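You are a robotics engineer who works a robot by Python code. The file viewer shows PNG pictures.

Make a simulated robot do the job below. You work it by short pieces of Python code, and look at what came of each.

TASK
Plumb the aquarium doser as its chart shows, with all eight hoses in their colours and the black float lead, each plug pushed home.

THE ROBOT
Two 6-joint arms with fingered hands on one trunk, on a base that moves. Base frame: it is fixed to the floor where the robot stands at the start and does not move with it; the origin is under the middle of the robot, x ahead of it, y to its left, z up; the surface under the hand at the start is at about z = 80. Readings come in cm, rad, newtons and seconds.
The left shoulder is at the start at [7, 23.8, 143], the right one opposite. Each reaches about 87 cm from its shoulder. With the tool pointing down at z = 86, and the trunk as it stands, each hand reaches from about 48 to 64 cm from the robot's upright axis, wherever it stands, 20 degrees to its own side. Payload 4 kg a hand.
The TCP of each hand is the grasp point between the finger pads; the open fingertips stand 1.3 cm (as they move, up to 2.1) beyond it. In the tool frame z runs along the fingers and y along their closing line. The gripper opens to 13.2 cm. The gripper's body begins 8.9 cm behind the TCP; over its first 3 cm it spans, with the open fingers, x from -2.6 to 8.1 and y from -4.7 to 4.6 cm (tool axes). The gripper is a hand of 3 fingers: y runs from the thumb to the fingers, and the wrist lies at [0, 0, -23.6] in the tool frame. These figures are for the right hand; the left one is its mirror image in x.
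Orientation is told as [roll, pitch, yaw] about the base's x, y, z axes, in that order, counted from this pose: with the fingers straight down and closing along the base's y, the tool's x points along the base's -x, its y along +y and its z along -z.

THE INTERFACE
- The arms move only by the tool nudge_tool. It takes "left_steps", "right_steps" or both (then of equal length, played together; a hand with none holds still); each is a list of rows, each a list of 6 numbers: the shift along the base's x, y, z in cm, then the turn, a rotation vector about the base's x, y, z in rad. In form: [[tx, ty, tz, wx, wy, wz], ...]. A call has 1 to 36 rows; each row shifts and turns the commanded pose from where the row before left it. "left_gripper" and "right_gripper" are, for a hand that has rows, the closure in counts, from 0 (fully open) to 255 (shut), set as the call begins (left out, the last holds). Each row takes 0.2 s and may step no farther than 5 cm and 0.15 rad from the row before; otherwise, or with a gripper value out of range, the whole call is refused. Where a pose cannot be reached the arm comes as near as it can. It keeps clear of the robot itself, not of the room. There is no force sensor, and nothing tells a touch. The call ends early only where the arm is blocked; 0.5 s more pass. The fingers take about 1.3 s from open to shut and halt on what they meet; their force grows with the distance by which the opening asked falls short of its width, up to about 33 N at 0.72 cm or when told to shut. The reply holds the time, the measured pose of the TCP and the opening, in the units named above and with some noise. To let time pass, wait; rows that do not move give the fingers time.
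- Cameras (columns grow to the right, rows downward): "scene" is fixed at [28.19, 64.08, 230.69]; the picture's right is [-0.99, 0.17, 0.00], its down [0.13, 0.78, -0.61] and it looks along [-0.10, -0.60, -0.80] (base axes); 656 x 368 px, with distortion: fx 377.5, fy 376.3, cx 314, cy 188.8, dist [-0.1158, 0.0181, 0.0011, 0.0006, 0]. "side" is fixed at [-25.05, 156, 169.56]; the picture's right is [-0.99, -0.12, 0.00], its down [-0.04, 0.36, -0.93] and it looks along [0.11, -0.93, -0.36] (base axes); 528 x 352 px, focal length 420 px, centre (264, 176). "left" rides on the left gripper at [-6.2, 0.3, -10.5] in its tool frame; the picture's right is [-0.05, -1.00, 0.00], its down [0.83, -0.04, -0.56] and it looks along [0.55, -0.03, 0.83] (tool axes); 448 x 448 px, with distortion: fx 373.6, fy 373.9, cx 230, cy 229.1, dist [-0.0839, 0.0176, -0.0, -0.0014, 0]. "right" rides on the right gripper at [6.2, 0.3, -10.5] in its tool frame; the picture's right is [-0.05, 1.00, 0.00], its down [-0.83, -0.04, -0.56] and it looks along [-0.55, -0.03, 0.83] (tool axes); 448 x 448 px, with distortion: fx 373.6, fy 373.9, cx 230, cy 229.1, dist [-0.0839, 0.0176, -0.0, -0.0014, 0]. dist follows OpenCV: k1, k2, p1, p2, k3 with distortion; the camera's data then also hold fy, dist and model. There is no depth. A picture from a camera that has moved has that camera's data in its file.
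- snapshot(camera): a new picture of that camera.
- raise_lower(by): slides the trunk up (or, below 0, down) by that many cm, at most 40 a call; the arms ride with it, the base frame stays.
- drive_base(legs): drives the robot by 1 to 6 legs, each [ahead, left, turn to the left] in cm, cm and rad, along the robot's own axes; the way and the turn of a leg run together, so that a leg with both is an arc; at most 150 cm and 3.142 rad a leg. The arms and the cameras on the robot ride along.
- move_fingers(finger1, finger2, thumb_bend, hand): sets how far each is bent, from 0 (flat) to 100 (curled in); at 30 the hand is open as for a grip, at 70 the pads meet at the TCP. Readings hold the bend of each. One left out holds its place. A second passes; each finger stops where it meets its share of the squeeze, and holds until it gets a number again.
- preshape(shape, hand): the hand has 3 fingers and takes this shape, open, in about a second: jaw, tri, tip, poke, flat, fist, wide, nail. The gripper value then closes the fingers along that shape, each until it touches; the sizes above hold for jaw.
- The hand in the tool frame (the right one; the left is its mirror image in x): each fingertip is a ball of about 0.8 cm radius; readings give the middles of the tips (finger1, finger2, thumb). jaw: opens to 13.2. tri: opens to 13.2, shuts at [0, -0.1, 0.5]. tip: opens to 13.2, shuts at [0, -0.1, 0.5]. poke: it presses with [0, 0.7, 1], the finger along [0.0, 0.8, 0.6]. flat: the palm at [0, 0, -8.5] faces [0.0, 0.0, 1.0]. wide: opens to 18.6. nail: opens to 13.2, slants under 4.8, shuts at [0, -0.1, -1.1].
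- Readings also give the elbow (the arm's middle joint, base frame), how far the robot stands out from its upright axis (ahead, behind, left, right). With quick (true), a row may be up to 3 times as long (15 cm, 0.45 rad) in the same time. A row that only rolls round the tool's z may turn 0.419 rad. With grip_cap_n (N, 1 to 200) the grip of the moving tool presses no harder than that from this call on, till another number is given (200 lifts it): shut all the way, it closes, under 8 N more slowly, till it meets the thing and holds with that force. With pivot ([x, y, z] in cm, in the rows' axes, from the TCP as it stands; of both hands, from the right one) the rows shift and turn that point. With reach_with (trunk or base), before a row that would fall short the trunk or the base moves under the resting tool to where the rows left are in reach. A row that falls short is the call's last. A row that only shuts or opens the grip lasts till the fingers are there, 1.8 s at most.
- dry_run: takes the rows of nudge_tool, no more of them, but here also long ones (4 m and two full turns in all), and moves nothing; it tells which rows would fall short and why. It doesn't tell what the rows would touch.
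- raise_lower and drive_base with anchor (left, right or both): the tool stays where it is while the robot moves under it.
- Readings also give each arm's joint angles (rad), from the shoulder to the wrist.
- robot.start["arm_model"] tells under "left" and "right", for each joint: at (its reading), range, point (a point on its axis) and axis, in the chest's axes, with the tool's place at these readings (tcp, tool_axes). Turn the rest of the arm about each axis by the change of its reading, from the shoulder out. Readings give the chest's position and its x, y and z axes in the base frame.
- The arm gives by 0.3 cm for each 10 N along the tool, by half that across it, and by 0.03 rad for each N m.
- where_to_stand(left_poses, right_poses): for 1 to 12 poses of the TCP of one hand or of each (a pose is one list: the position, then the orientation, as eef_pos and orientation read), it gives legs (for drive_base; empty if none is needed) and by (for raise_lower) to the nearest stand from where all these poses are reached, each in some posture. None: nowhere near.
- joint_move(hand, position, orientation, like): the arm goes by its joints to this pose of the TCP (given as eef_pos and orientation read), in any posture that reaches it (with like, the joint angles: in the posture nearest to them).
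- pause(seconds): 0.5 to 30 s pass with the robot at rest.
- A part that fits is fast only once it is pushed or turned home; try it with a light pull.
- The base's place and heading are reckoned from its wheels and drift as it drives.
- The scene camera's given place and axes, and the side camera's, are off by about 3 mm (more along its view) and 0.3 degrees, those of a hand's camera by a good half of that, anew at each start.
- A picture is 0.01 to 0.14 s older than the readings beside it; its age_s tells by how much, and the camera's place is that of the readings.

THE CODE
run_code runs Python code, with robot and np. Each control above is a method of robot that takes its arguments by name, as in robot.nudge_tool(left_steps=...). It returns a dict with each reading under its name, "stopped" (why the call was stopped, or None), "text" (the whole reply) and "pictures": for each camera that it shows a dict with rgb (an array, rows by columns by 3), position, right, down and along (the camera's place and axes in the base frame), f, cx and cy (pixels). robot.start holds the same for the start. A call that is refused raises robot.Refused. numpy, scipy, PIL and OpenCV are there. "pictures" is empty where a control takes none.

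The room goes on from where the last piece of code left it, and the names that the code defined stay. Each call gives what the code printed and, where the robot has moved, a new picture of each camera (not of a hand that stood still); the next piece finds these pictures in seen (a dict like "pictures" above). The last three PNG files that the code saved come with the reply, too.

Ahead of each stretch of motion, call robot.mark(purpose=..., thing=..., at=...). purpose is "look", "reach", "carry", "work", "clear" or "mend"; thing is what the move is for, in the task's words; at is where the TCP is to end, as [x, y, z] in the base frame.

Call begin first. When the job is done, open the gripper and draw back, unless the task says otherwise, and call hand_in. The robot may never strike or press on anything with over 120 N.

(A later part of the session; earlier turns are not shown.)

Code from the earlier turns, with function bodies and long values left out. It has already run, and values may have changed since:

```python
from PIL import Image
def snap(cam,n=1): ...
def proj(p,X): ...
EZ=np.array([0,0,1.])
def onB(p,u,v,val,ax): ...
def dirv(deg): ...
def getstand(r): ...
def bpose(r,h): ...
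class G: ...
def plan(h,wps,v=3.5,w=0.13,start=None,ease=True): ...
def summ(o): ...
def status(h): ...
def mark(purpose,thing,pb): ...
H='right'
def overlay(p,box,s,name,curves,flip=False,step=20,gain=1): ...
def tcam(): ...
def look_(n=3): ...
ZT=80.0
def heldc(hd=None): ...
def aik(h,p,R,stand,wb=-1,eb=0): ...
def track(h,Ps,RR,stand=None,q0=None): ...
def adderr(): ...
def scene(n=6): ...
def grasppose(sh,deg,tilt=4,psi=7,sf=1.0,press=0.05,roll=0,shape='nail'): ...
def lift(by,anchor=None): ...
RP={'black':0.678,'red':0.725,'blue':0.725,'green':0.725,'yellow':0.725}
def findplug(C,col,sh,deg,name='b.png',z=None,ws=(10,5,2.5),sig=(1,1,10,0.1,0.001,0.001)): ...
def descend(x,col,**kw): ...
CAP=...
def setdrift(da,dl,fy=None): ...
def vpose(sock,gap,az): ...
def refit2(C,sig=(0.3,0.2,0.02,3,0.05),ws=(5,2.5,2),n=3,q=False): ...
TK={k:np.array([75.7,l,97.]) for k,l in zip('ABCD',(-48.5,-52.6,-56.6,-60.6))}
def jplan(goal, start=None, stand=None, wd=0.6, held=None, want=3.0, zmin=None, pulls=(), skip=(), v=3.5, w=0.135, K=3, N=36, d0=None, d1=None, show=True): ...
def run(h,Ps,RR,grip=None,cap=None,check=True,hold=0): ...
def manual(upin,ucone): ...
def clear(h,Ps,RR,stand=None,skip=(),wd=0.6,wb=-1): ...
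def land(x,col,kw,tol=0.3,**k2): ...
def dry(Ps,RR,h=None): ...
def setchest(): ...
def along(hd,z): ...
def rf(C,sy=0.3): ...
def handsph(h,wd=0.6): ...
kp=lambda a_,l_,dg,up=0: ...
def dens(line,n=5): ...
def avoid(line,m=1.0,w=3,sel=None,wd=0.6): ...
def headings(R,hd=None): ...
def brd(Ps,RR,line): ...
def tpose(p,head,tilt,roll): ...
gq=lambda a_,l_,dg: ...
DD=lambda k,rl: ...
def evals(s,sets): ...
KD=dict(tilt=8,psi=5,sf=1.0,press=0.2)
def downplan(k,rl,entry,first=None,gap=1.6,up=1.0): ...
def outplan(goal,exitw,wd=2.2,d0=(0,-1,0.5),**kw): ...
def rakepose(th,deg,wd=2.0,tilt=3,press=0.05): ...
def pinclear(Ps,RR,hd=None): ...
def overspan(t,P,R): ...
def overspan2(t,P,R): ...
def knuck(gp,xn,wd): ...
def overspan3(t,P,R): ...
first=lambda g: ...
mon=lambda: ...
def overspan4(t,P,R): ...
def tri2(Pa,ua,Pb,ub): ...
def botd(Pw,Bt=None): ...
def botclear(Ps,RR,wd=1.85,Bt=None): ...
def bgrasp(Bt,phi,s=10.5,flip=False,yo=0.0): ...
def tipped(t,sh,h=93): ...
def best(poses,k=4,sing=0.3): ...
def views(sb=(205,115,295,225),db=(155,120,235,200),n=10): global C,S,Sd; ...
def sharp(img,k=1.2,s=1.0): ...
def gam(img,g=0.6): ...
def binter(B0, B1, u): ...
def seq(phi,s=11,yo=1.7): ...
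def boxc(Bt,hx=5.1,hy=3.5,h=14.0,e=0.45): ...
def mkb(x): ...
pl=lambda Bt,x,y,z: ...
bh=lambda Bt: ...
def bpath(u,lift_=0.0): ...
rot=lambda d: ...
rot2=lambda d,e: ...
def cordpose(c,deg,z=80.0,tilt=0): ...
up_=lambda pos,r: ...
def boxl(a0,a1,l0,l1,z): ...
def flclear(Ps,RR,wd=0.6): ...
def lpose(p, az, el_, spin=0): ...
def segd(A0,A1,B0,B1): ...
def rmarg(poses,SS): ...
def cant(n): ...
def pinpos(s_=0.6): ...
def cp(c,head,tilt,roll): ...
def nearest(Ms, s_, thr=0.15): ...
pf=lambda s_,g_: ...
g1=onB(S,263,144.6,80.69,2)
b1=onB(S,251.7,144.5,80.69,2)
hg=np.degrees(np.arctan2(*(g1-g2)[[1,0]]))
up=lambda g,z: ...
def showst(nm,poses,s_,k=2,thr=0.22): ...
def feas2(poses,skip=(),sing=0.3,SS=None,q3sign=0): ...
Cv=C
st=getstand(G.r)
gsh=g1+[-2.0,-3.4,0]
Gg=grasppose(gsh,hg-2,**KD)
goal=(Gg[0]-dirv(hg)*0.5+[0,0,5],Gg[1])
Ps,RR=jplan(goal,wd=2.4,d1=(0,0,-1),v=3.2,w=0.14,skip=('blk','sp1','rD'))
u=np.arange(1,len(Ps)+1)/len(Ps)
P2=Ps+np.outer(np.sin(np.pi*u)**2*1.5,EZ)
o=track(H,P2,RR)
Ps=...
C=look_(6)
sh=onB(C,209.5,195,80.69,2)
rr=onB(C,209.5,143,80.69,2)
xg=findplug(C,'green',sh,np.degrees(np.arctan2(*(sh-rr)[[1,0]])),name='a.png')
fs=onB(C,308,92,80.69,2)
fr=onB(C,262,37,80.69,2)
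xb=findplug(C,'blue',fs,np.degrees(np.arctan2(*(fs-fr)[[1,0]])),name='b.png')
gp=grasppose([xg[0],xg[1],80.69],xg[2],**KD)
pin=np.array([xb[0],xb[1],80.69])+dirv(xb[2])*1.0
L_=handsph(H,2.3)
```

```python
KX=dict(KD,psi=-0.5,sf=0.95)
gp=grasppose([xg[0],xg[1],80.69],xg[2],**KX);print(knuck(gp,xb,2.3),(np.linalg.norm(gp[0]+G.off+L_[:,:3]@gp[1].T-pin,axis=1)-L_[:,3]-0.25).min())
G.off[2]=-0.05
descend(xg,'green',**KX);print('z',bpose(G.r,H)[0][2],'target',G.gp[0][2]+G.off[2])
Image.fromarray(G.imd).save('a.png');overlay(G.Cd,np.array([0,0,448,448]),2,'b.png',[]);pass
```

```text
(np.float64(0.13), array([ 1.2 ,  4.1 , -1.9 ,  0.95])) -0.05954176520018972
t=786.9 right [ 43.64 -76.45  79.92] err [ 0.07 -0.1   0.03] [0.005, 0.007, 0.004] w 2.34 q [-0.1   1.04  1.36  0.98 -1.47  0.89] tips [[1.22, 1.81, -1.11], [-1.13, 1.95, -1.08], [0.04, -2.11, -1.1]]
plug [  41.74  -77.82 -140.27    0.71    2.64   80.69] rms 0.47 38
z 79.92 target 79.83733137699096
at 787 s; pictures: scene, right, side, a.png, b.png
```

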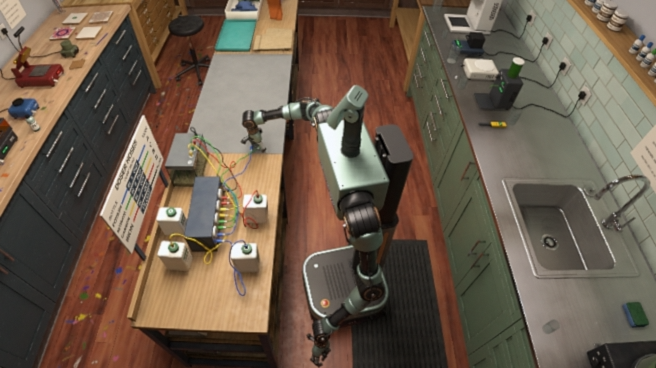

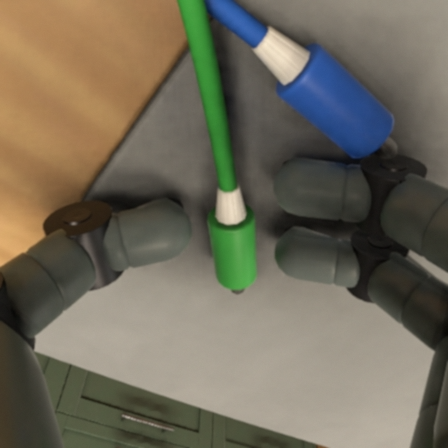

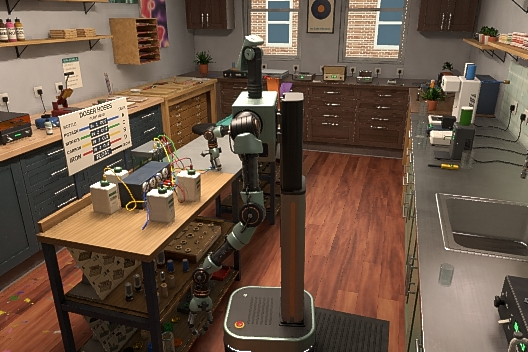

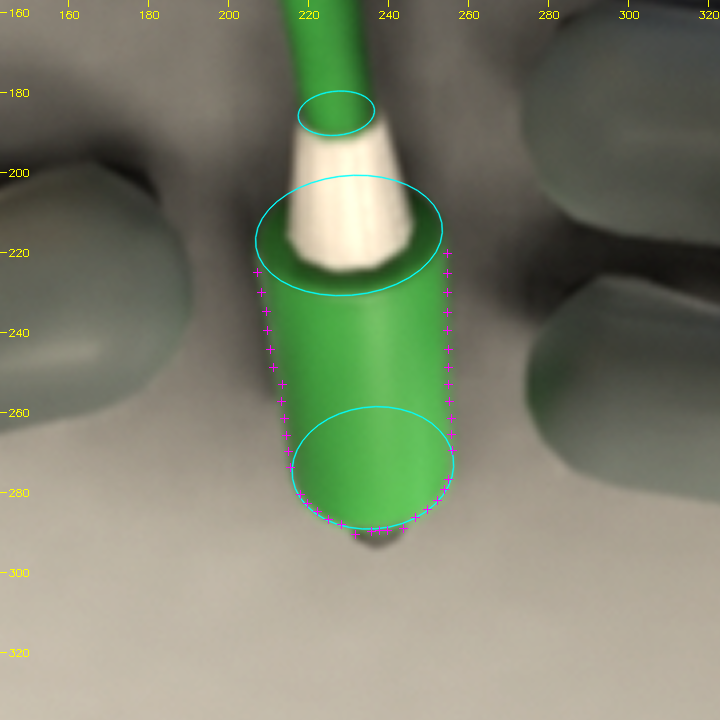

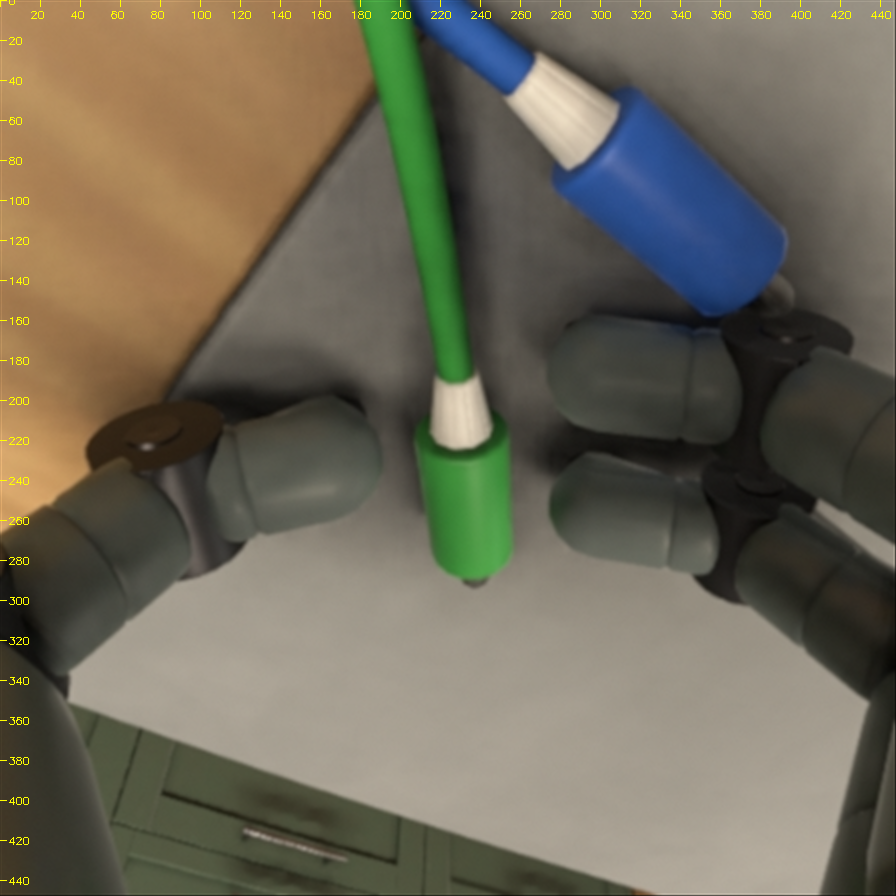

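```python
x2=G.xd.copy();ok=land(x2,'green',dict(KD,psi=1.0,sf=0.92,press=0.22));print(ok)
```

```text
t=787.6 right [ 43.45 -76.29  79.91] err [0.15 0.1  0.04] [0.003, 0.006, 0.005] w 2.36 q [-0.12  1.05  1.38  0.99 -1.45  0.86] tips [[1.22, 1.81, -1.11], [-1.13, 1.95, -1.08], [0.04, -2.11, -1.1]]
plug [  41.76  -78.04 -140.97    0.7     2.64   80.69] rms 0.44 38
z 79.91 target 79.81733137699095
t=789.0 right [ 43.29 -76.37  79.75] err [-0.02  0.02 -0.12] [0.004, 0.007, 0.005] w 0.81 q [-0.12  1.05  1.38  0.99 -1.45  0.86] tips [[1.23, 0.98, -1.15], [-1.26, 1.13, -1.16], [-0.09, -1.41, -1.2]]
t=790.3 right [ 43.33 -76.3   82.95] err [0.02 0.08 0.08] [0.004, 0.008, 0.005] w 0.5 q [-0.18  1.17  1.46  1.11 -1.45  0.92] tips [[1.24, 0.92, -1.16], [-1.26, 1.13, -1.16], [0.0, -1.17, -1.24]]
pick z 79.78366568849547
hold [-0.02 -0.31 -0.   -1.08 -0.05] rms 0.49 n 23 sh [-2.2  -0.12 -0.6 ] d [-0.99 -0.05  0.14]
tips s [3.53 1.07 2.22] above [0.07 0.42 0.32] yaw 2.8 tilt 8.0
True
at 790 s; pictures: scene, right, side, a.png
```

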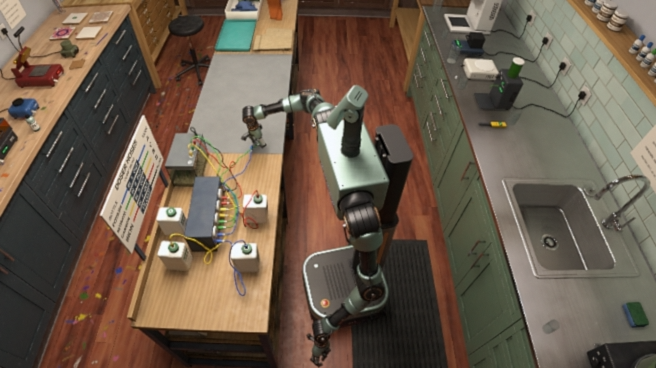

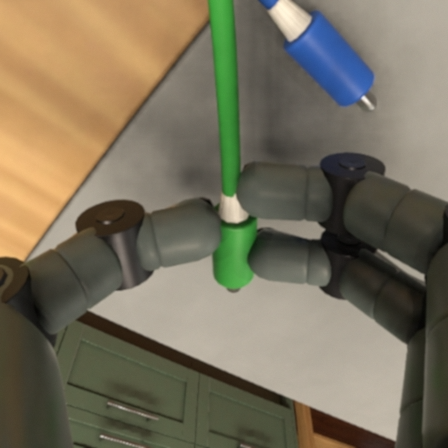

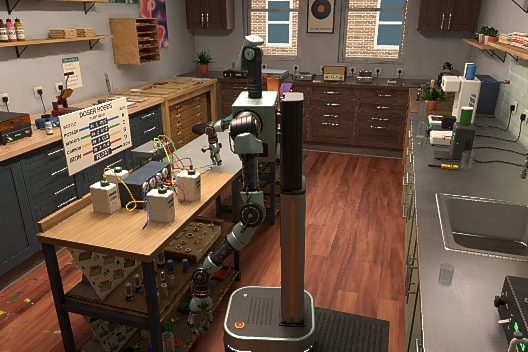

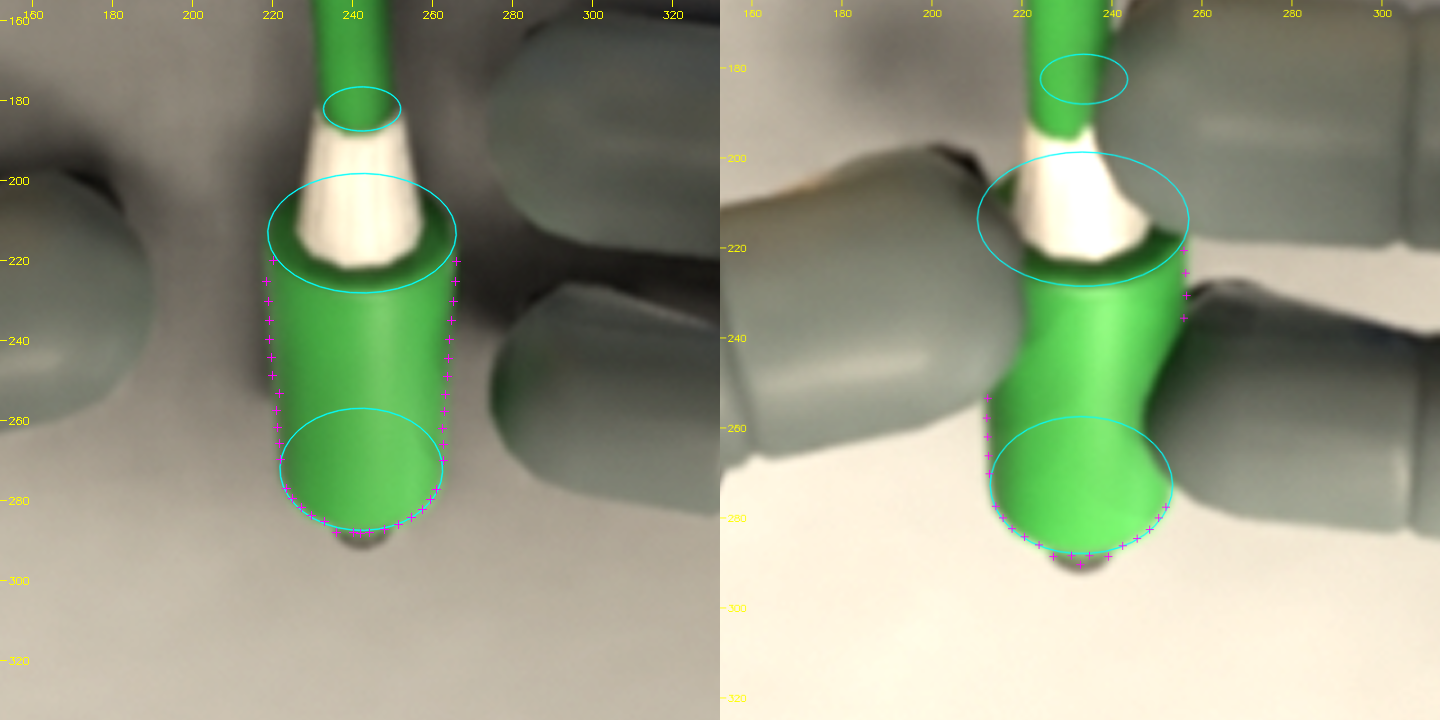

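```python
C=look_(6);refit2(C);G.hold=along(G.hold,-0.5);rf(C);manual(233.0,230.5)
overlay(C,np.array([190,150,280,300]),6,'a.png',heldc()+[proj(tcam(),G.hold['sh']+G.hold['d']*(G.hold['pin']-0.15)),proj(tcam(),G.hold['sh']-G.hold['d']*3.75)],gain=0.9,step=10)
# scene->odometry from the two plugs and the tank corner
A_=np.array([g1[:2],b1[:2],[73.06,-47.57]]);B_=np.array([[41.9,-77.8],[48.0,-77.6],[72.98,-50.8]]);print(B_-A_)
S=scene(12)
print('curl',tri2(S,(235.3,163),Cv,(240,319)),tri2(S,(228.8,167.5),Cv,(201,314)),'blue x green',tri2(S,(223,181.5),Cv,(112,366)))
```

```text
refit2 [ 0.03 -0.01 -0.   -0.21] dpitch -0.8 res -0.06 sh [-2.23 -0.13 -0.58]
tips s [3.57 1.11 2.24] above [0.04 0.43 0.31] yaw 3.0 tilt 8.8
refit2 [-0.01 -0.   -0.   -0.02] dpitch 0.5 res 0.04 sh [-2.29 -0.13 -0.51]
tips s [3.63 1.17 2.31] above [0.13 0.49 0.39] yaw 3.0 tilt 8.4
manual [-0.01  0.02]
tips s [3.61 1.14 2.34] above [0.13 0.49 0.39] yaw 1.7 tilt 8.4
[[-2.72 -2.74]
 [-2.85 -2.51]
 [-0.08 -3.23]]
curl (array([ 58.57, -62.55,  80.05]), np.float64(0.8402973178145337)) (array([ 61.55, -58.66,  81.61]), np.float64(1.9519984711385028)) blue x green (array([ 61.84, -46.49,  84.46]), np.float64(0.7634007110890556))
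at 790 s; pictures: a.png
```

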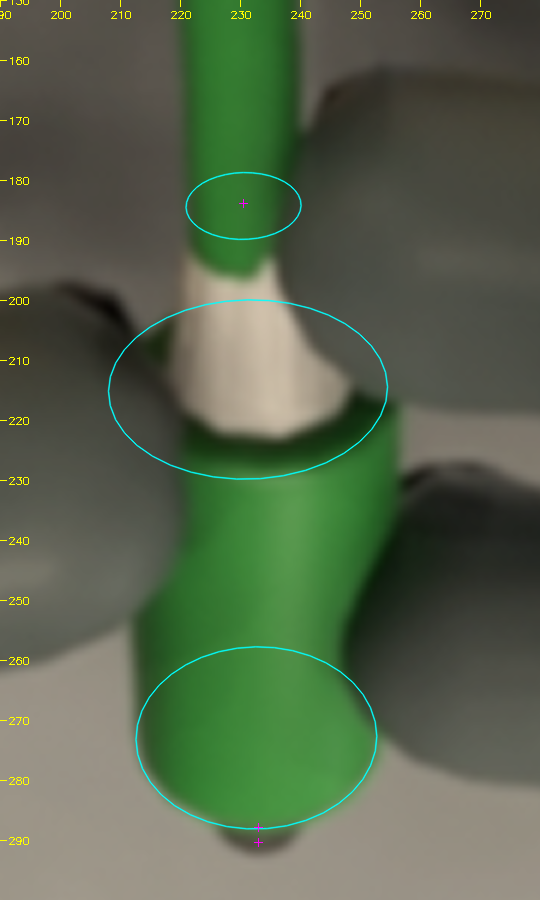

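```python
manual(233.0,233.0);hG=dict(G.hold)
setdrift(-1.2,-3.2)
mark('carry','green hose plug to NITRATE',vpose(CAP['NITRATE']+[0.2,-3.8,0],-1,225)[0])
wps=[tpose((50,-80.5,89),-146,-8,0),tpose((57,-80.5,98),-155,-30,0)]
Ps,RR=plan(H,wps,v=2.2,w=0.1);o=track(H,Ps,RR);ok=dry(Ps,RR);print(summ(o),ok,clear(H,Ps,RR,skip=('table',)))
if ok and min(a[1] for a in o)>0.04:
    run(H,Ps,RR);status(H);views((170,100,290,225),(140,115,235,200))
```

```text
manual [ 0.01 -0.02]
tips s [3.62 1.16 2.32] above [0.13 0.49 0.39] yaw 2.5 tilt 8.4
rows 11 minmargin -1.00@9 maxstep 0.21 endq [-0.31  1.57  1.2   2.1  -0.89  0.7 ] elbowz 115 True {}
at 790 s; pictures: scene, side
```

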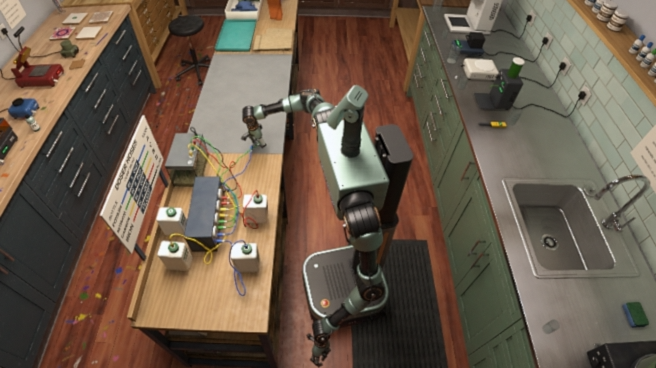

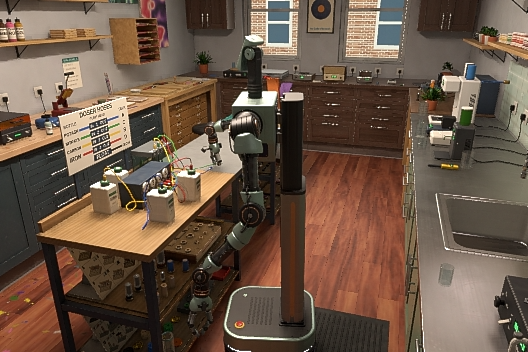

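```python
for p in [(52,-80,90),(58,-79,98),(60,-75,106),(58,-68,114)]:
    r_=[]
    for head in (-120,-140,-160,-180,-200):
        for tilt in (20,8,-10,-30,-50,-70):
            q,m,el,wr=aik(H,*tpose(p,head,tilt,0),st,-1)
            if m>0.1 and q[1]<1.3 and abs(q[4])>0.3: r_.append((head,tilt,np.round(q[1:],1).tolist()))
    print(p);[print('   ',x_) for x_ in r_[:12]]
```

```text
(52, -80, 90)
    (-120, 20, [0.9, 1.2, 0.4, -1.8, 0.3])
    (-120, 8, [1.0, 1.2, 0.8, -1.7, 0.3])
    (-120, -10, [1.1, 1.0, 1.2, -1.5, 0.2])
    (-120, -30, [1.1, 0.8, 1.6, -1.5, -0.1])
    (-140, 20, [0.8, 1.0, 0.4, -1.9, 0.5])
    (-140, 8, [0.9, 1.1, 0.7, -1.8, 0.6])
    (-140, -10, [1.2, 1.1, 1.3, -1.4, 0.6])
    (-140, -50, [1.3, 0.9, 2.5, -1.1, -0.1])
    (-160, 8, [0.9, 1.0, 0.7, -1.8, 0.9])
    (-160, -10, [1.2, 1.2, 1.4, -1.3, 1.0])
    (-160, -70, [1.3, 1.1, -2.7, -0.8, -0.7])
    (-180, 8, [0.9, 0.9, 0.7, -1.8, 1.2])
(58, -79, 98)
    (-120, 8, [0.8, 0.9, 0.5, -1.9, 0.2])
    (-120, -10, [1.0, 0.9, 0.9, -1.8, 0.1])
    (-140, 8, [0.8, 0.8, 0.4, -1.9, 0.5])
    (-140, -10, [1.0, 1.0, 1.0, -1.7, 0.6])
    (-140, -30, [1.2, 1.0, 1.6, -1.4, 0.5])
    (-140, -50, [1.3, 0.9, 2.2, -1.2, 0.1])
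    (-160, -10, [1.1, 1.1, 1.0, -1.7, 1.0])
    (-180, -10, [1.1, 1.2, 1.0, -1.6, 1.4])
    (-200, -10, [1.1, 1.2, 0.9, -1.6, 1.7])
(60, -75, 106)
    (-120, -30, [1.1, 0.9, 1.2, -1.8, 0.2])
    (-140, -30, [1.3, 1.2, 1.5, -1.5, 0.7])
    (-160, -10, [1.0, 1.2, 0.9, -1.9, 1.0])
    (-180, -10, [1.0, 1.2, 0.8, -1.9, 1.4])
    (-200, -10, [1.0, 1.3, 0.8, -1.9, 1.8])
(58, -68, 114)
    (-120, -30, [1.2, 1.3, 1.5, -1.8, 0.6])
at 790 s; pictures: none, as the robot has not moved
```

```python
wps=[tpose((50.5,-80,89),-137,-3,0),tpose((57.5,-79.5,97.5),-131,-19,0)]
Ps,RR=plan(H,wps,v=2.2,w=0.1);o=track(H,Ps,RR);ok=dry(Ps,RR);print(summ(o),ok,clear(H,Ps,RR,skip=('table',)))
if ok and min(a[1] for a in o)>0.04:
    run(H,Ps,RR);status(H);views((170,100,290,225),(140,115,235,200))
```

```text
rows 11 minmargin 0.30@10 maxstep 0.09 endq [ 0.55  1.08  0.92  1.2  -1.63  0.33] elbowz 115 True {}
t=793.7 right [ 57.62 -79.7   97.19] err [ 0.12 -0.2  -0.31] [0.004, 0.003, 0.008] w 0.49 q [ 0.55  1.09  0.91  1.2  -1.63  0.32] tips [[1.24, 0.92, -1.16], [-1.26, 1.13, -1.16], [0.0, -1.17, -1.24]]
at 794 s; pictures: scene, right, side, a.png, b.png
```

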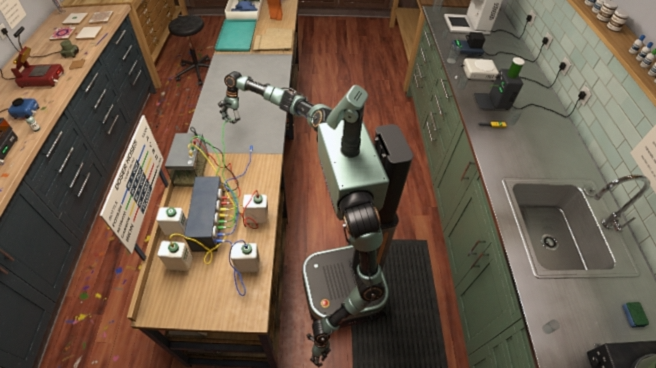

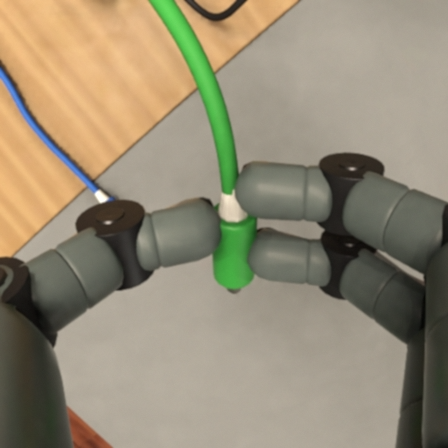

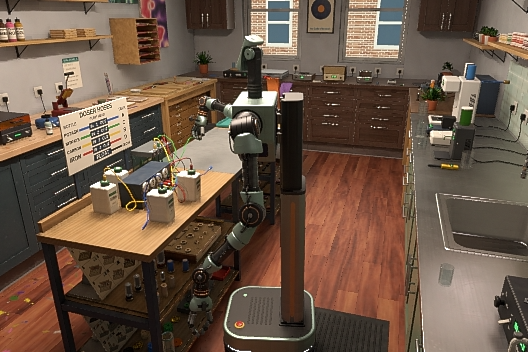

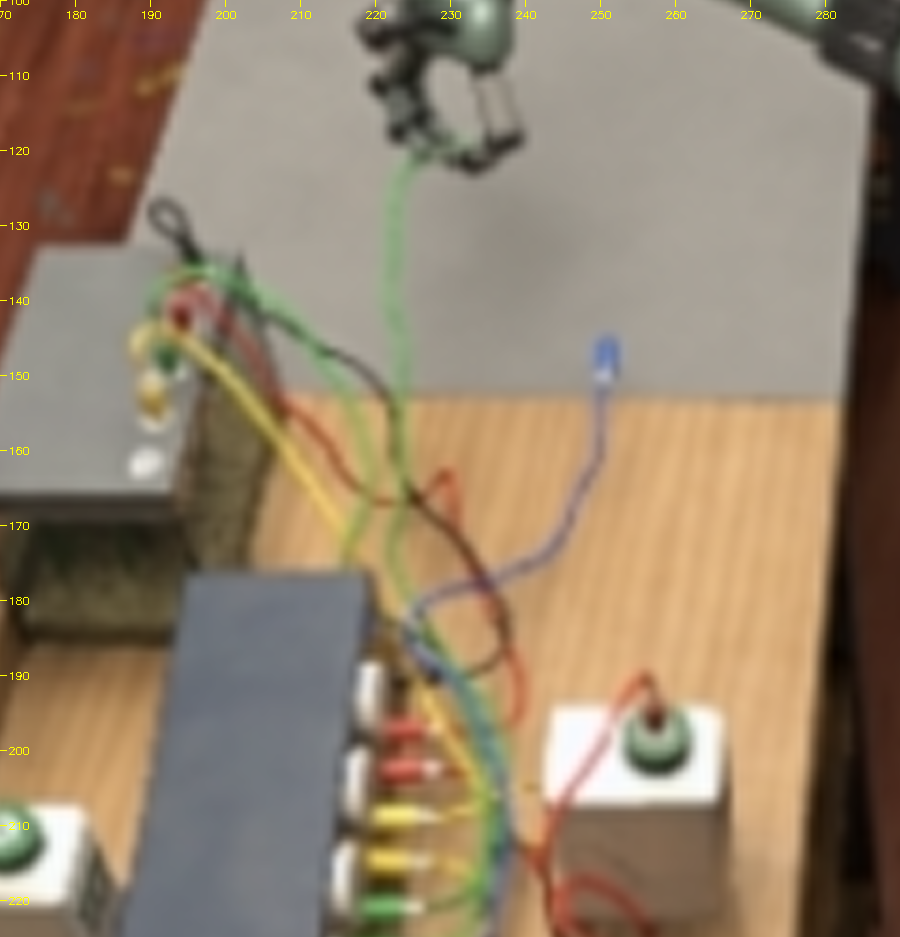

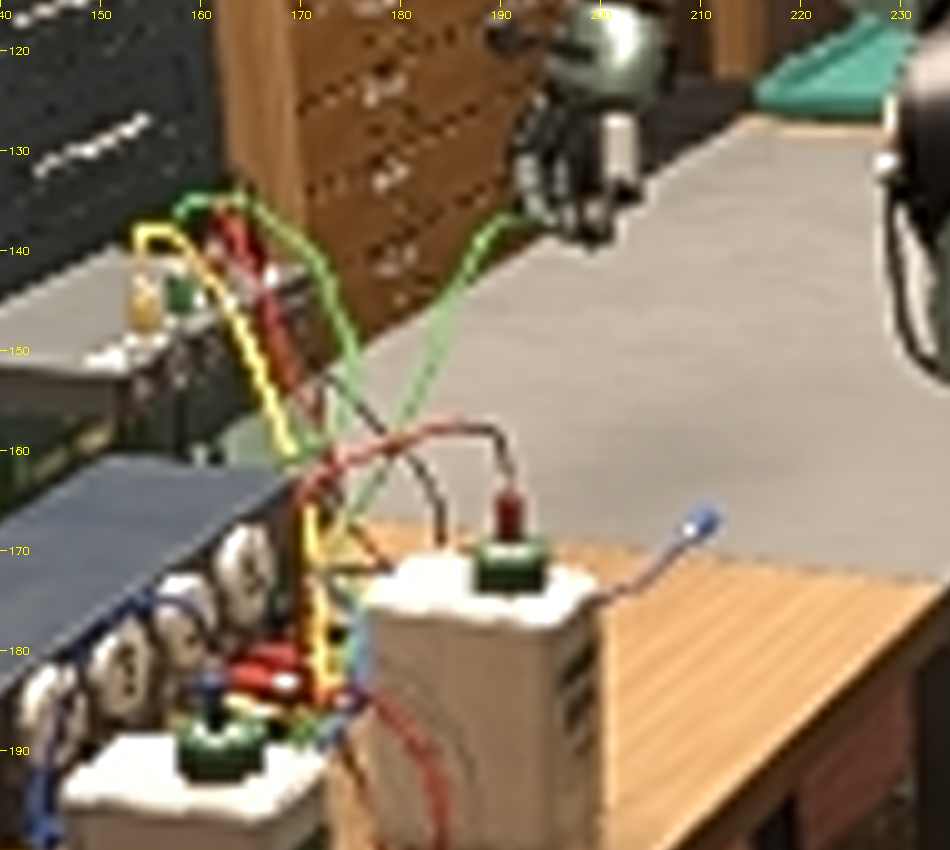

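```python
for p in [(60,-76,107),(60,-73,112),(59,-70,116)]:
    r_=[]
    for head in (-100,-115,-130,-145):
        for tilt in (-25,-35,-45,-60,-75):
            q,m,el,wr=aik(H,*tpose(p,head,tilt,0),st,-1)
            if m>0.08 and q[1]<1.36 and abs(q[4])>0.3: r_.append((head,tilt,np.round(q,1).tolist()))
    print(p,r_)
```

```text
(60, -76, 107) [(-115, -25, [1.0, 1.0, 0.8, 1.0, -1.9, 0.0]), (-130, -25, [0.7, 1.1, 1.0, 1.2, -1.8, 0.4]), (-130, -35, [0.6, 1.2, 1.0, 1.5, -1.6, 0.4]), (-130, -45, [0.5, 1.2, 0.9, 1.8, -1.5, 0.3]), (-130, -60, [0.4, 1.2, 0.8, 2.1, -1.5, 0.1]), (-145, -25, [0.5, 1.2, 1.2, 1.4, -1.6, 0.8])]
(60, -73, 112) [(-115, -45, [0.9, 1.1, 0.7, 1.4, -1.9, 0.1]), (-130, -25, [0.8, 1.1, 1.1, 1.2, -1.9, 0.6]), (-130, -35, [0.6, 1.2, 1.1, 1.6, -1.7, 0.5]), (-130, -45, [0.4, 1.3, 1.1, 1.9, -1.5, 0.4]), (-130, -75, [0.0, 1.4, 1.0, 2.7, -1.3, -0.0]), (-145, -25, [0.6, 1.2, 1.3, 1.3, -1.7, 0.9])]
(59, -70, 116) [(-115, -45, [0.8, 1.1, 1.0, 1.6, -1.9, 0.3]), (-115, -60, [0.7, 1.2, 0.9, 1.9, -1.8, 0.2]), (-115, -75, [0.6, 1.2, 0.8, 2.2, -1.8, 0.1]), (-130, -35, [0.6, 1.3, 1.3, 1.6, -1.7, 0.7]), (-145, -25, [0.7, 1.2, 1.4, 1.4, -1.8, 1.0])]
at 794 s; pictures: none, as the robot has not moved
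```

```python
wps=[tpose((60,-77,106),-127,-32,0),tpose((60,-72.5,113.5),-124,-42,0)]
Ps,RR=plan(H,wps,v=2.4,w=0.1);o=track(H,Ps,RR);ok=dry(Ps,RR);print(summ(o),ok,clear(H,Ps,RR,skip=('table',)))
if ok and min(a[1] for a in o)>0.04:
    run(H,Ps,RR);status(H);views((170,95,290,230),(140,95,235,200))
```

```text
rows 9 minmargin 0.22@2 maxstep 0.08 endq [ 0.7   1.19  1.02  1.62 -1.74  0.4 ] elbowz 117 True {}
t=796.1 right [ 60.02 -72.86 113.4 ] err [ 0.02 -0.36 -0.1 ] [0.001, 0.007, 0.008] w 0.5 q [ 0.71  1.19  1.    1.61 -1.76  0.39] tips [[1.24, 0.92, -1.16], [-1.26, 1.13, -1.16], [0.0, -1.17, -1.24]]
at 796 s; pictures: scene, right, side, a.png, b.png
```

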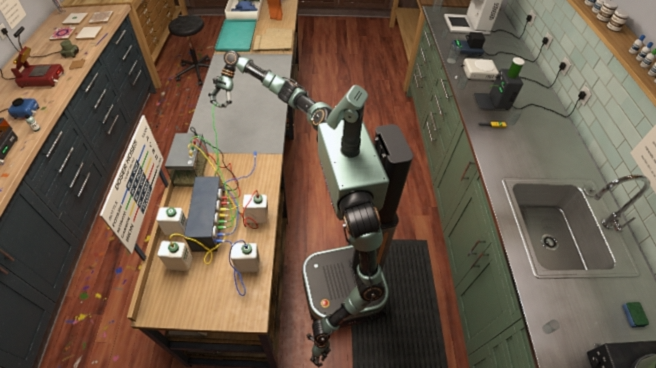

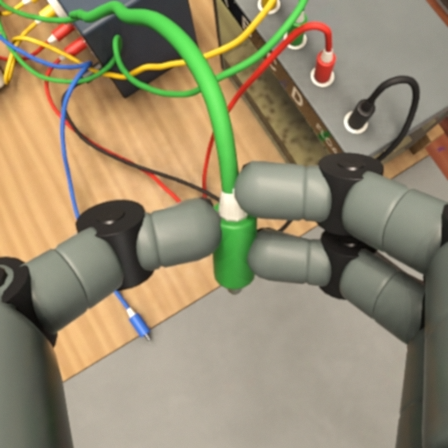

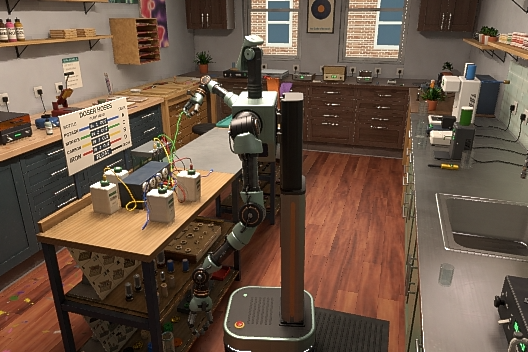

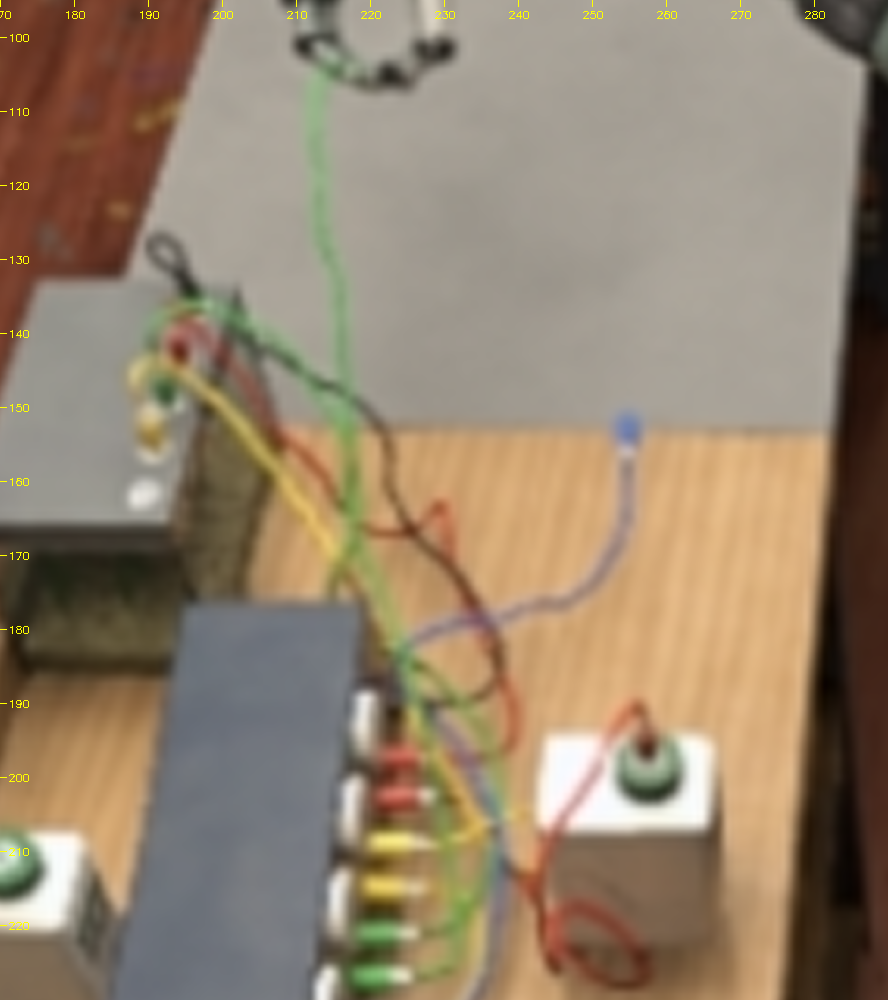

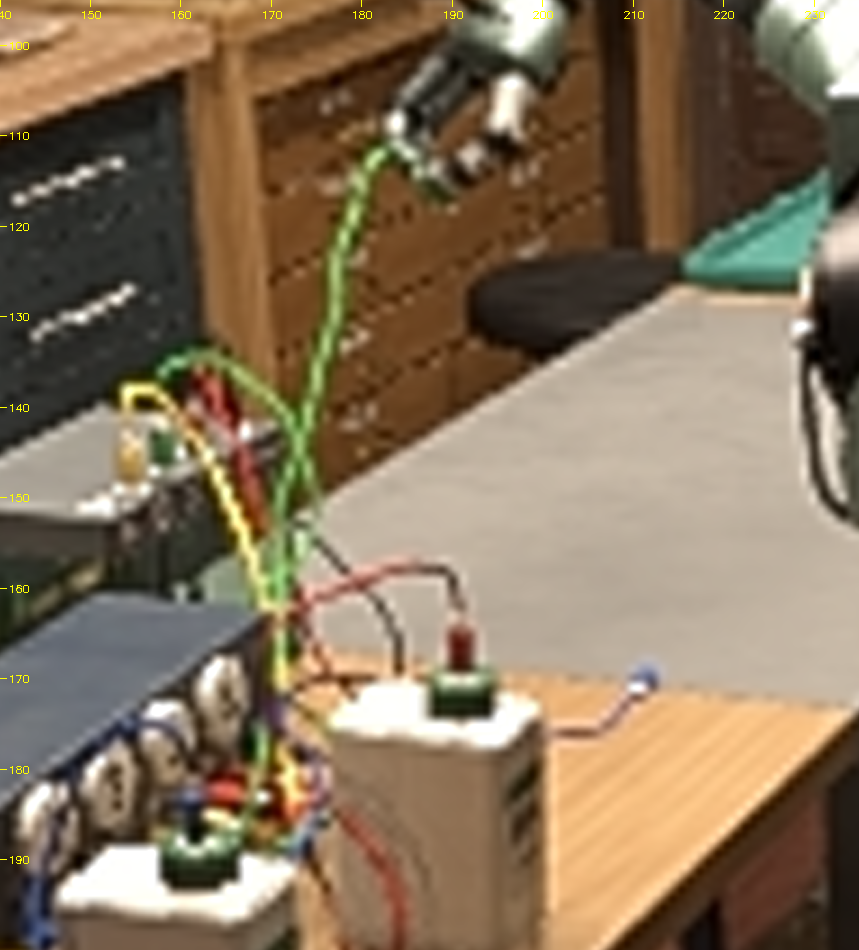

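```python
overlay(C,np.array([0,0,224,150]),5,'a.png',[],gain=1.2)
for k,(u,v) in dict(B=(269,3),C=(297,39),D=(323,79),F=(356,123)).items(): print(k,onB(C,u,v,97,2),onB(C,u,v,97,2)-TK[k])
capN=CAP['NITRATE']+[0.2,-3.8,0];AZ=225
C=look_(6);G.hold=hG;rf(C);goal=vpose(capN+dirv(AZ)*1.0,3.5,AZ)
wps=[tpose((60.5,-59,116),-127,-52,0),tpose((65.5,-44,114),-131,-65,0),tpose((73,-32,108),-134,-76,0),goal]
Ps,RR=plan(H,wps,v=3.0,w=0.1);o=track(H,Ps,RR);ok=dry(Ps,RR);print(summ(o),ok,clear(H,Ps,RR,skip=('table',)));print(np.round([a[0] for a in o][::3],2));print(np.round(Ps[::2]).tolist())
```

```text
B [ 74.83 -56.74  97.  ] [-0.87 -4.14  0.  ]
C [ 74.56 -60.99  97.  ] [-1.14 -4.39  0.  ]
D [ 73.97 -65.2   97.  ] [-1.73 -4.6   0.  ]
F [ 73.69 -69.8   97.  ] [-2.01 -4.5   0.  ]
refit2 [-0.02  0.03 -0.    0.01] dpitch 2.9 res 0.12 sh [-2.27 -0.11 -0.59]
tips s [3.59 1.12 2.28] above [0.23 0.47 0.43] yaw 2.5 tilt 5.5
rows 20 minmargin -1.00@3 maxstep 0.33 endq [ 0.57  0.12  1.19  1.32 -0.72  0.34] elbowz 102 True {'sp2': (1.5, 17, 29)}
[[ 0.61  1.23  1.1   1.72 -1.67  0.46]
 [ 0.1   1.57  1.46  2.27 -1.14  0.54]
 [ 0.03  1.57  1.7   2.28 -0.84  0.67]
 [ 0.34  1.01  1.79  1.63 -1.02  1.02]
 [ 0.42  0.64  1.75  1.31 -1.04  1.02]
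 [ 0.47  0.34  1.58  1.15 -0.94  0.84]
 [ 0.55  0.15  1.26  1.27 -0.75  0.43]]
[[60.0, -71.0, 114.0], [60.0, -65.0, 115.0], [60.0, -60.0, 116.0], [61.0, -54.0, 116.0], [64.0, -48.0, 115.0], [66.0, -43.0, 114.0], [68.0, -39.0, 112.0], [71.0, -34.0, 109.0], [74.0, -30.0, 107.0], [77.0, -26.0, 104.0]]
at 796 s; pictures: scene, side, a.png
```

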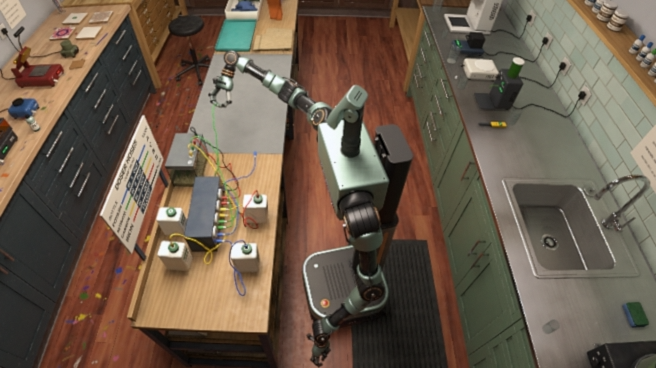

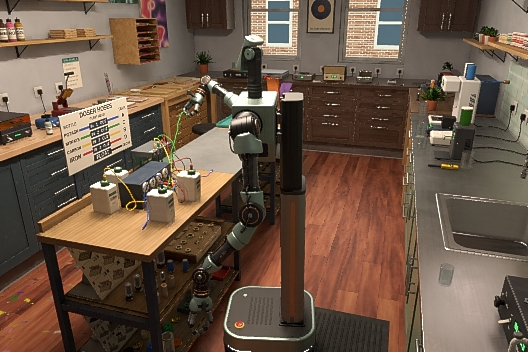

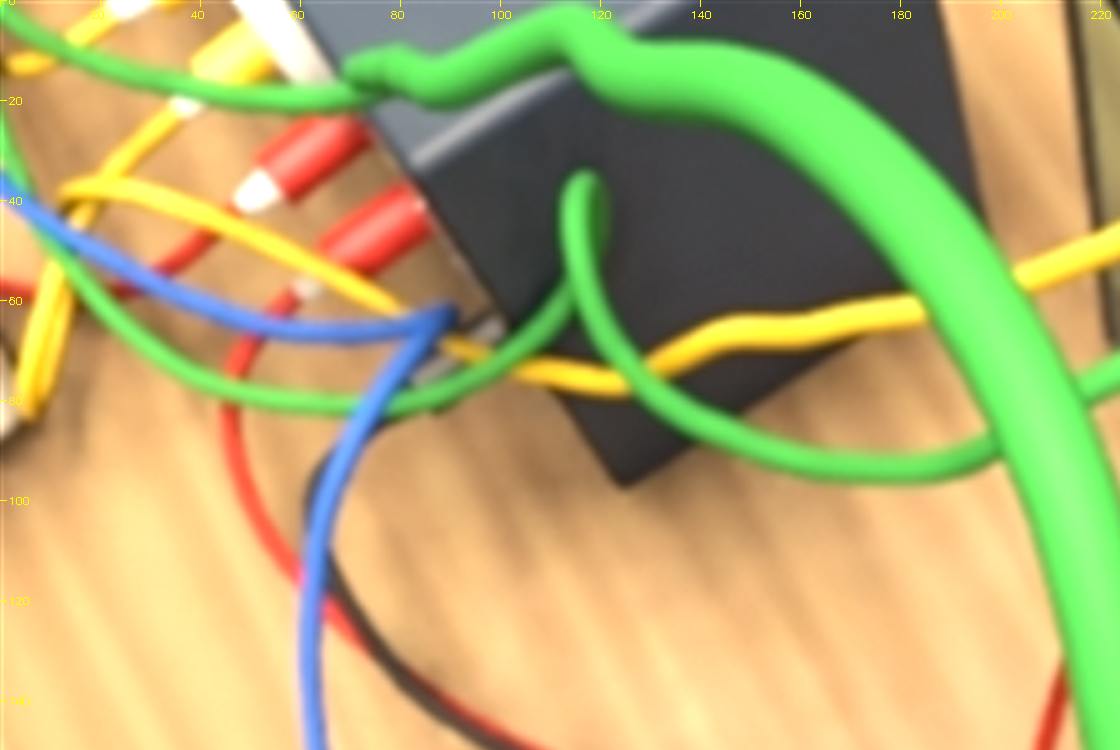

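```python
setdrift(-0.4,-3.9)
capN=CAP['NITRATE']+[1.1,-4.3,0];goal=vpose(capN+dirv(AZ)*1.0,3.5,AZ)
for cand in ([((62,-61,112),-124,-58),((66,-47,111.5),-128,-72),((73,-33,108),-133,-78)],[((64,-62,112.5),-124,-55),((68,-48,112),-128,-70),((74,-34,108.5),-133,-78)]):
    wps=[tpose(p,h_,t_,0) for p,h_,t_ in cand]+[goal]
    Ps,RR=plan(H,wps,v=3.0,w=0.1);o=track(H,Ps,RR);print(summ(o),clear(H,Ps,RR,skip=('table',)));print(np.round([a[0] for a in o][::3],2))
```

```text
rows 19 minmargin 0.35@0 maxstep 0.17 endq [ 0.6   0.13  1.14  1.35 -0.73  0.31] elbowz 102 {'sp2': (1.5, 16, 29)}
[[ 0.6   1.22  1.08  1.74 -1.66  0.43]
 [ 0.24  1.31  1.35  2.13 -1.24  0.45]
 [ 0.19  1.2   1.56  2.09 -0.99  0.56]
 [ 0.29  0.9   1.66  1.77 -0.91  0.73]
 [ 0.4   0.55  1.63  1.4  -0.94  0.81]
 [ 0.49  0.28  1.45  1.23 -0.86  0.66]
 [ 0.6   0.13  1.14  1.35 -0.73  0.31]]
rows 19 minmargin 0.32@0 maxstep 0.14 endq [ 0.6   0.13  1.14  1.35 -0.73  0.31] elbowz 103 {'sp2': (1.2, 16, 29)}
[[ 0.65  1.19  1.06  1.68 -1.69  0.43]
 [ 0.49  1.15  1.25  1.86 -1.44  0.52]
 [ 0.4   1.05  1.45  1.87 -1.17  0.63]
 [ 0.4   0.84  1.57  1.69 -1.02  0.74]
 [ 0.46  0.54  1.56  1.4  -0.97  0.79]
 [ 0.52  0.29  1.41  1.25 -0.86  0.64]
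 [ 0.6   0.13  1.14  1.35 -0.73  0.31]]
at 796 s; pictures: none, as the robot has not moved
```

```python
ok=dry(Ps,RR)
if ok:
    run(H,Ps[:14],RR[:14]);status(H);views((150,125,280,245),(95,105,215,215))
```

```text
t=800.0 right [ 73.17 -35.65 109.02] err [-0.05 -0.11 -0.06] [0.002, -0.001, 0.007] w 0.45 q [ 0.47  0.46  1.54  1.34 -0.94  0.77] tips [[1.2, 0.81, -1.31], [-1.26, 1.13, -1.16], [0.0, -1.17, -1.24]]
at 800 s; pictures: scene, right, side, a.png, b.png
```

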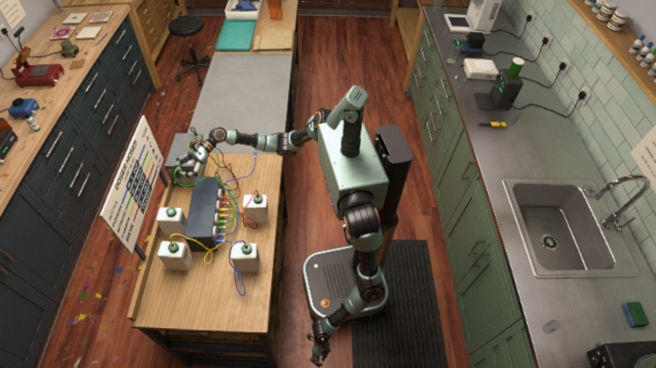

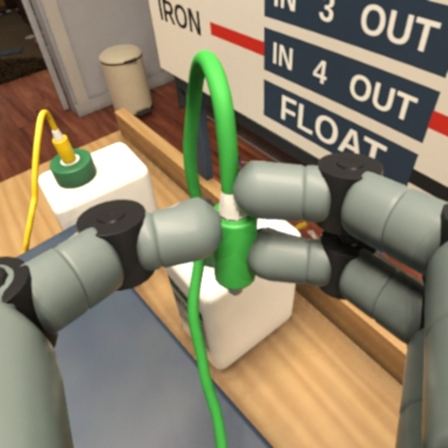

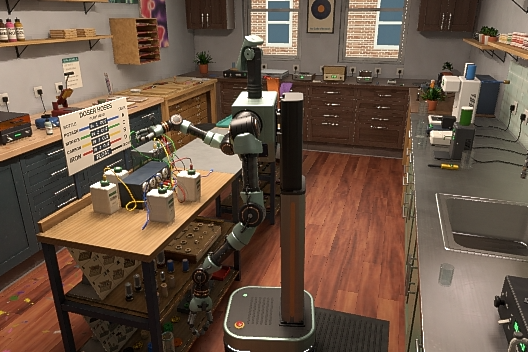

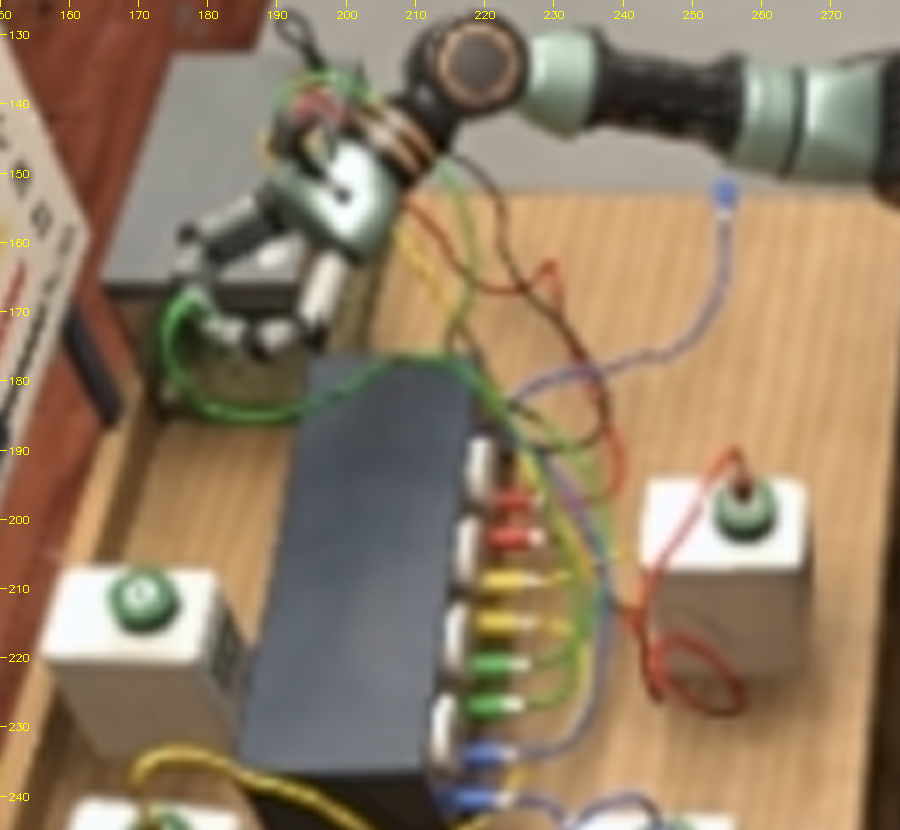

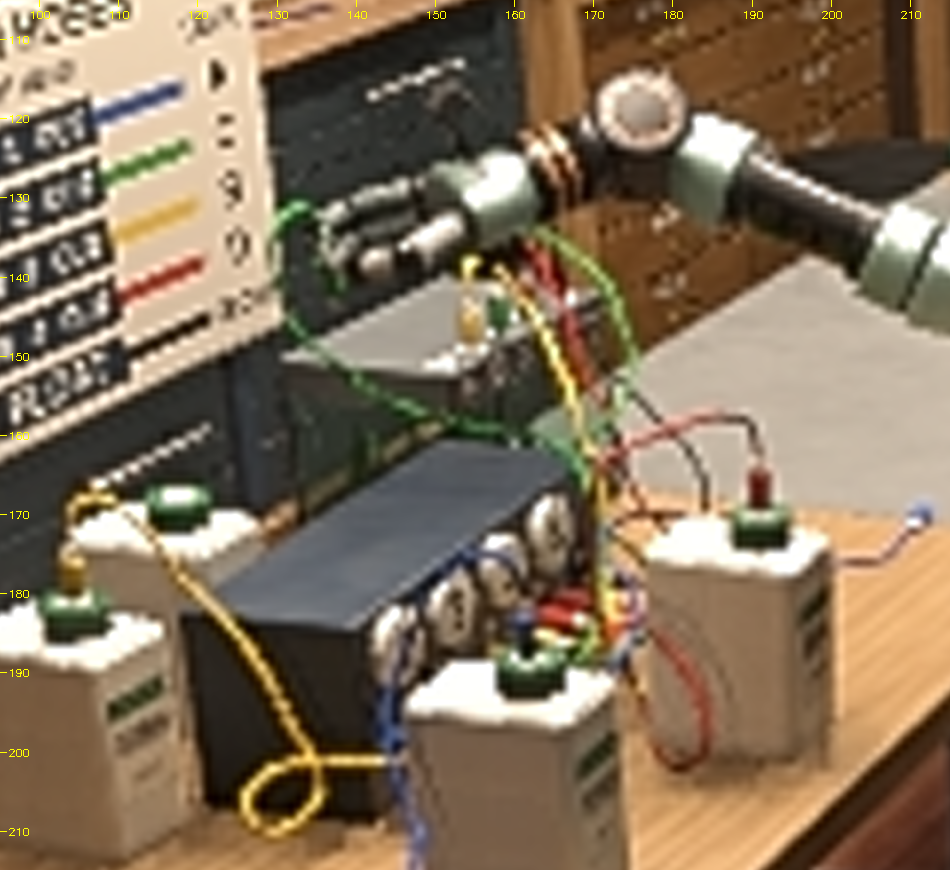

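```python
import inspect
np.set_printoptions(precision=2,suppress=True)
status(H); print(G.hold, G.off)
print(goal[0], capN, AZ)
for p,R in zip(Ps[13:],RR[13:]): print(p, R[:,2], R[:,0])
S=scene(10); overlay(S,np.array((60,90,300,260)),4,'a.png',[],step=20)
Sd=snap('side',10); overlay(Sd,np.array((60,80,240,220)),5,'b.png',[],step=20)
C=look_(4)
```

```text
t=800.0 right [ 73.17 -35.65 109.02] err [-0.05 -0.11 -0.06] [0.002, -0.001, 0.007] w 0.45 q [ 0.47  0.46  1.54  1.34 -0.94  0.77] tips [[1.2, 0.81, -1.31], [-1.26, 1.13, -1.16], [0.0, -1.17, -1.24]]
{'sh': array([-2.27, -0.11, -0.59]), 'd': array([-0.99, -0.04,  0.1 ]), 'n': array([-0.1,  0. , -1. ]), 'r': 0.7, 'pin': 1.0, 'col': 'green', 'L': 2.64} [-0.02 -0.02 -0.02]
[ 79.09 -25.73 103.03] [ 79.2 -25.6  96.3] 225
[ 73.22 -35.53 109.08] [ 0.66  0.72 -0.22] [0.15 0.17 0.97]
[ 74.45 -33.15 108.14] [ 0.67  0.71 -0.2 ] [0.13 0.15 0.98]
[ 75.73 -30.88 106.94] [ 0.68  0.71 -0.17] [0.1  0.13 0.99]
[ 77.07 -28.7  105.47] [ 0.69  0.71 -0.14] [0.08 0.12 0.99]
[ 78.45 -26.63 103.82] [ 0.7   0.7  -0.11] [0.05 0.1  0.99]
[ 79.09 -25.73 103.03] [ 0.71  0.7  -0.1 ] [0.04 0.1  0.99]
at 800 s; pictures: a.png, b.png
```

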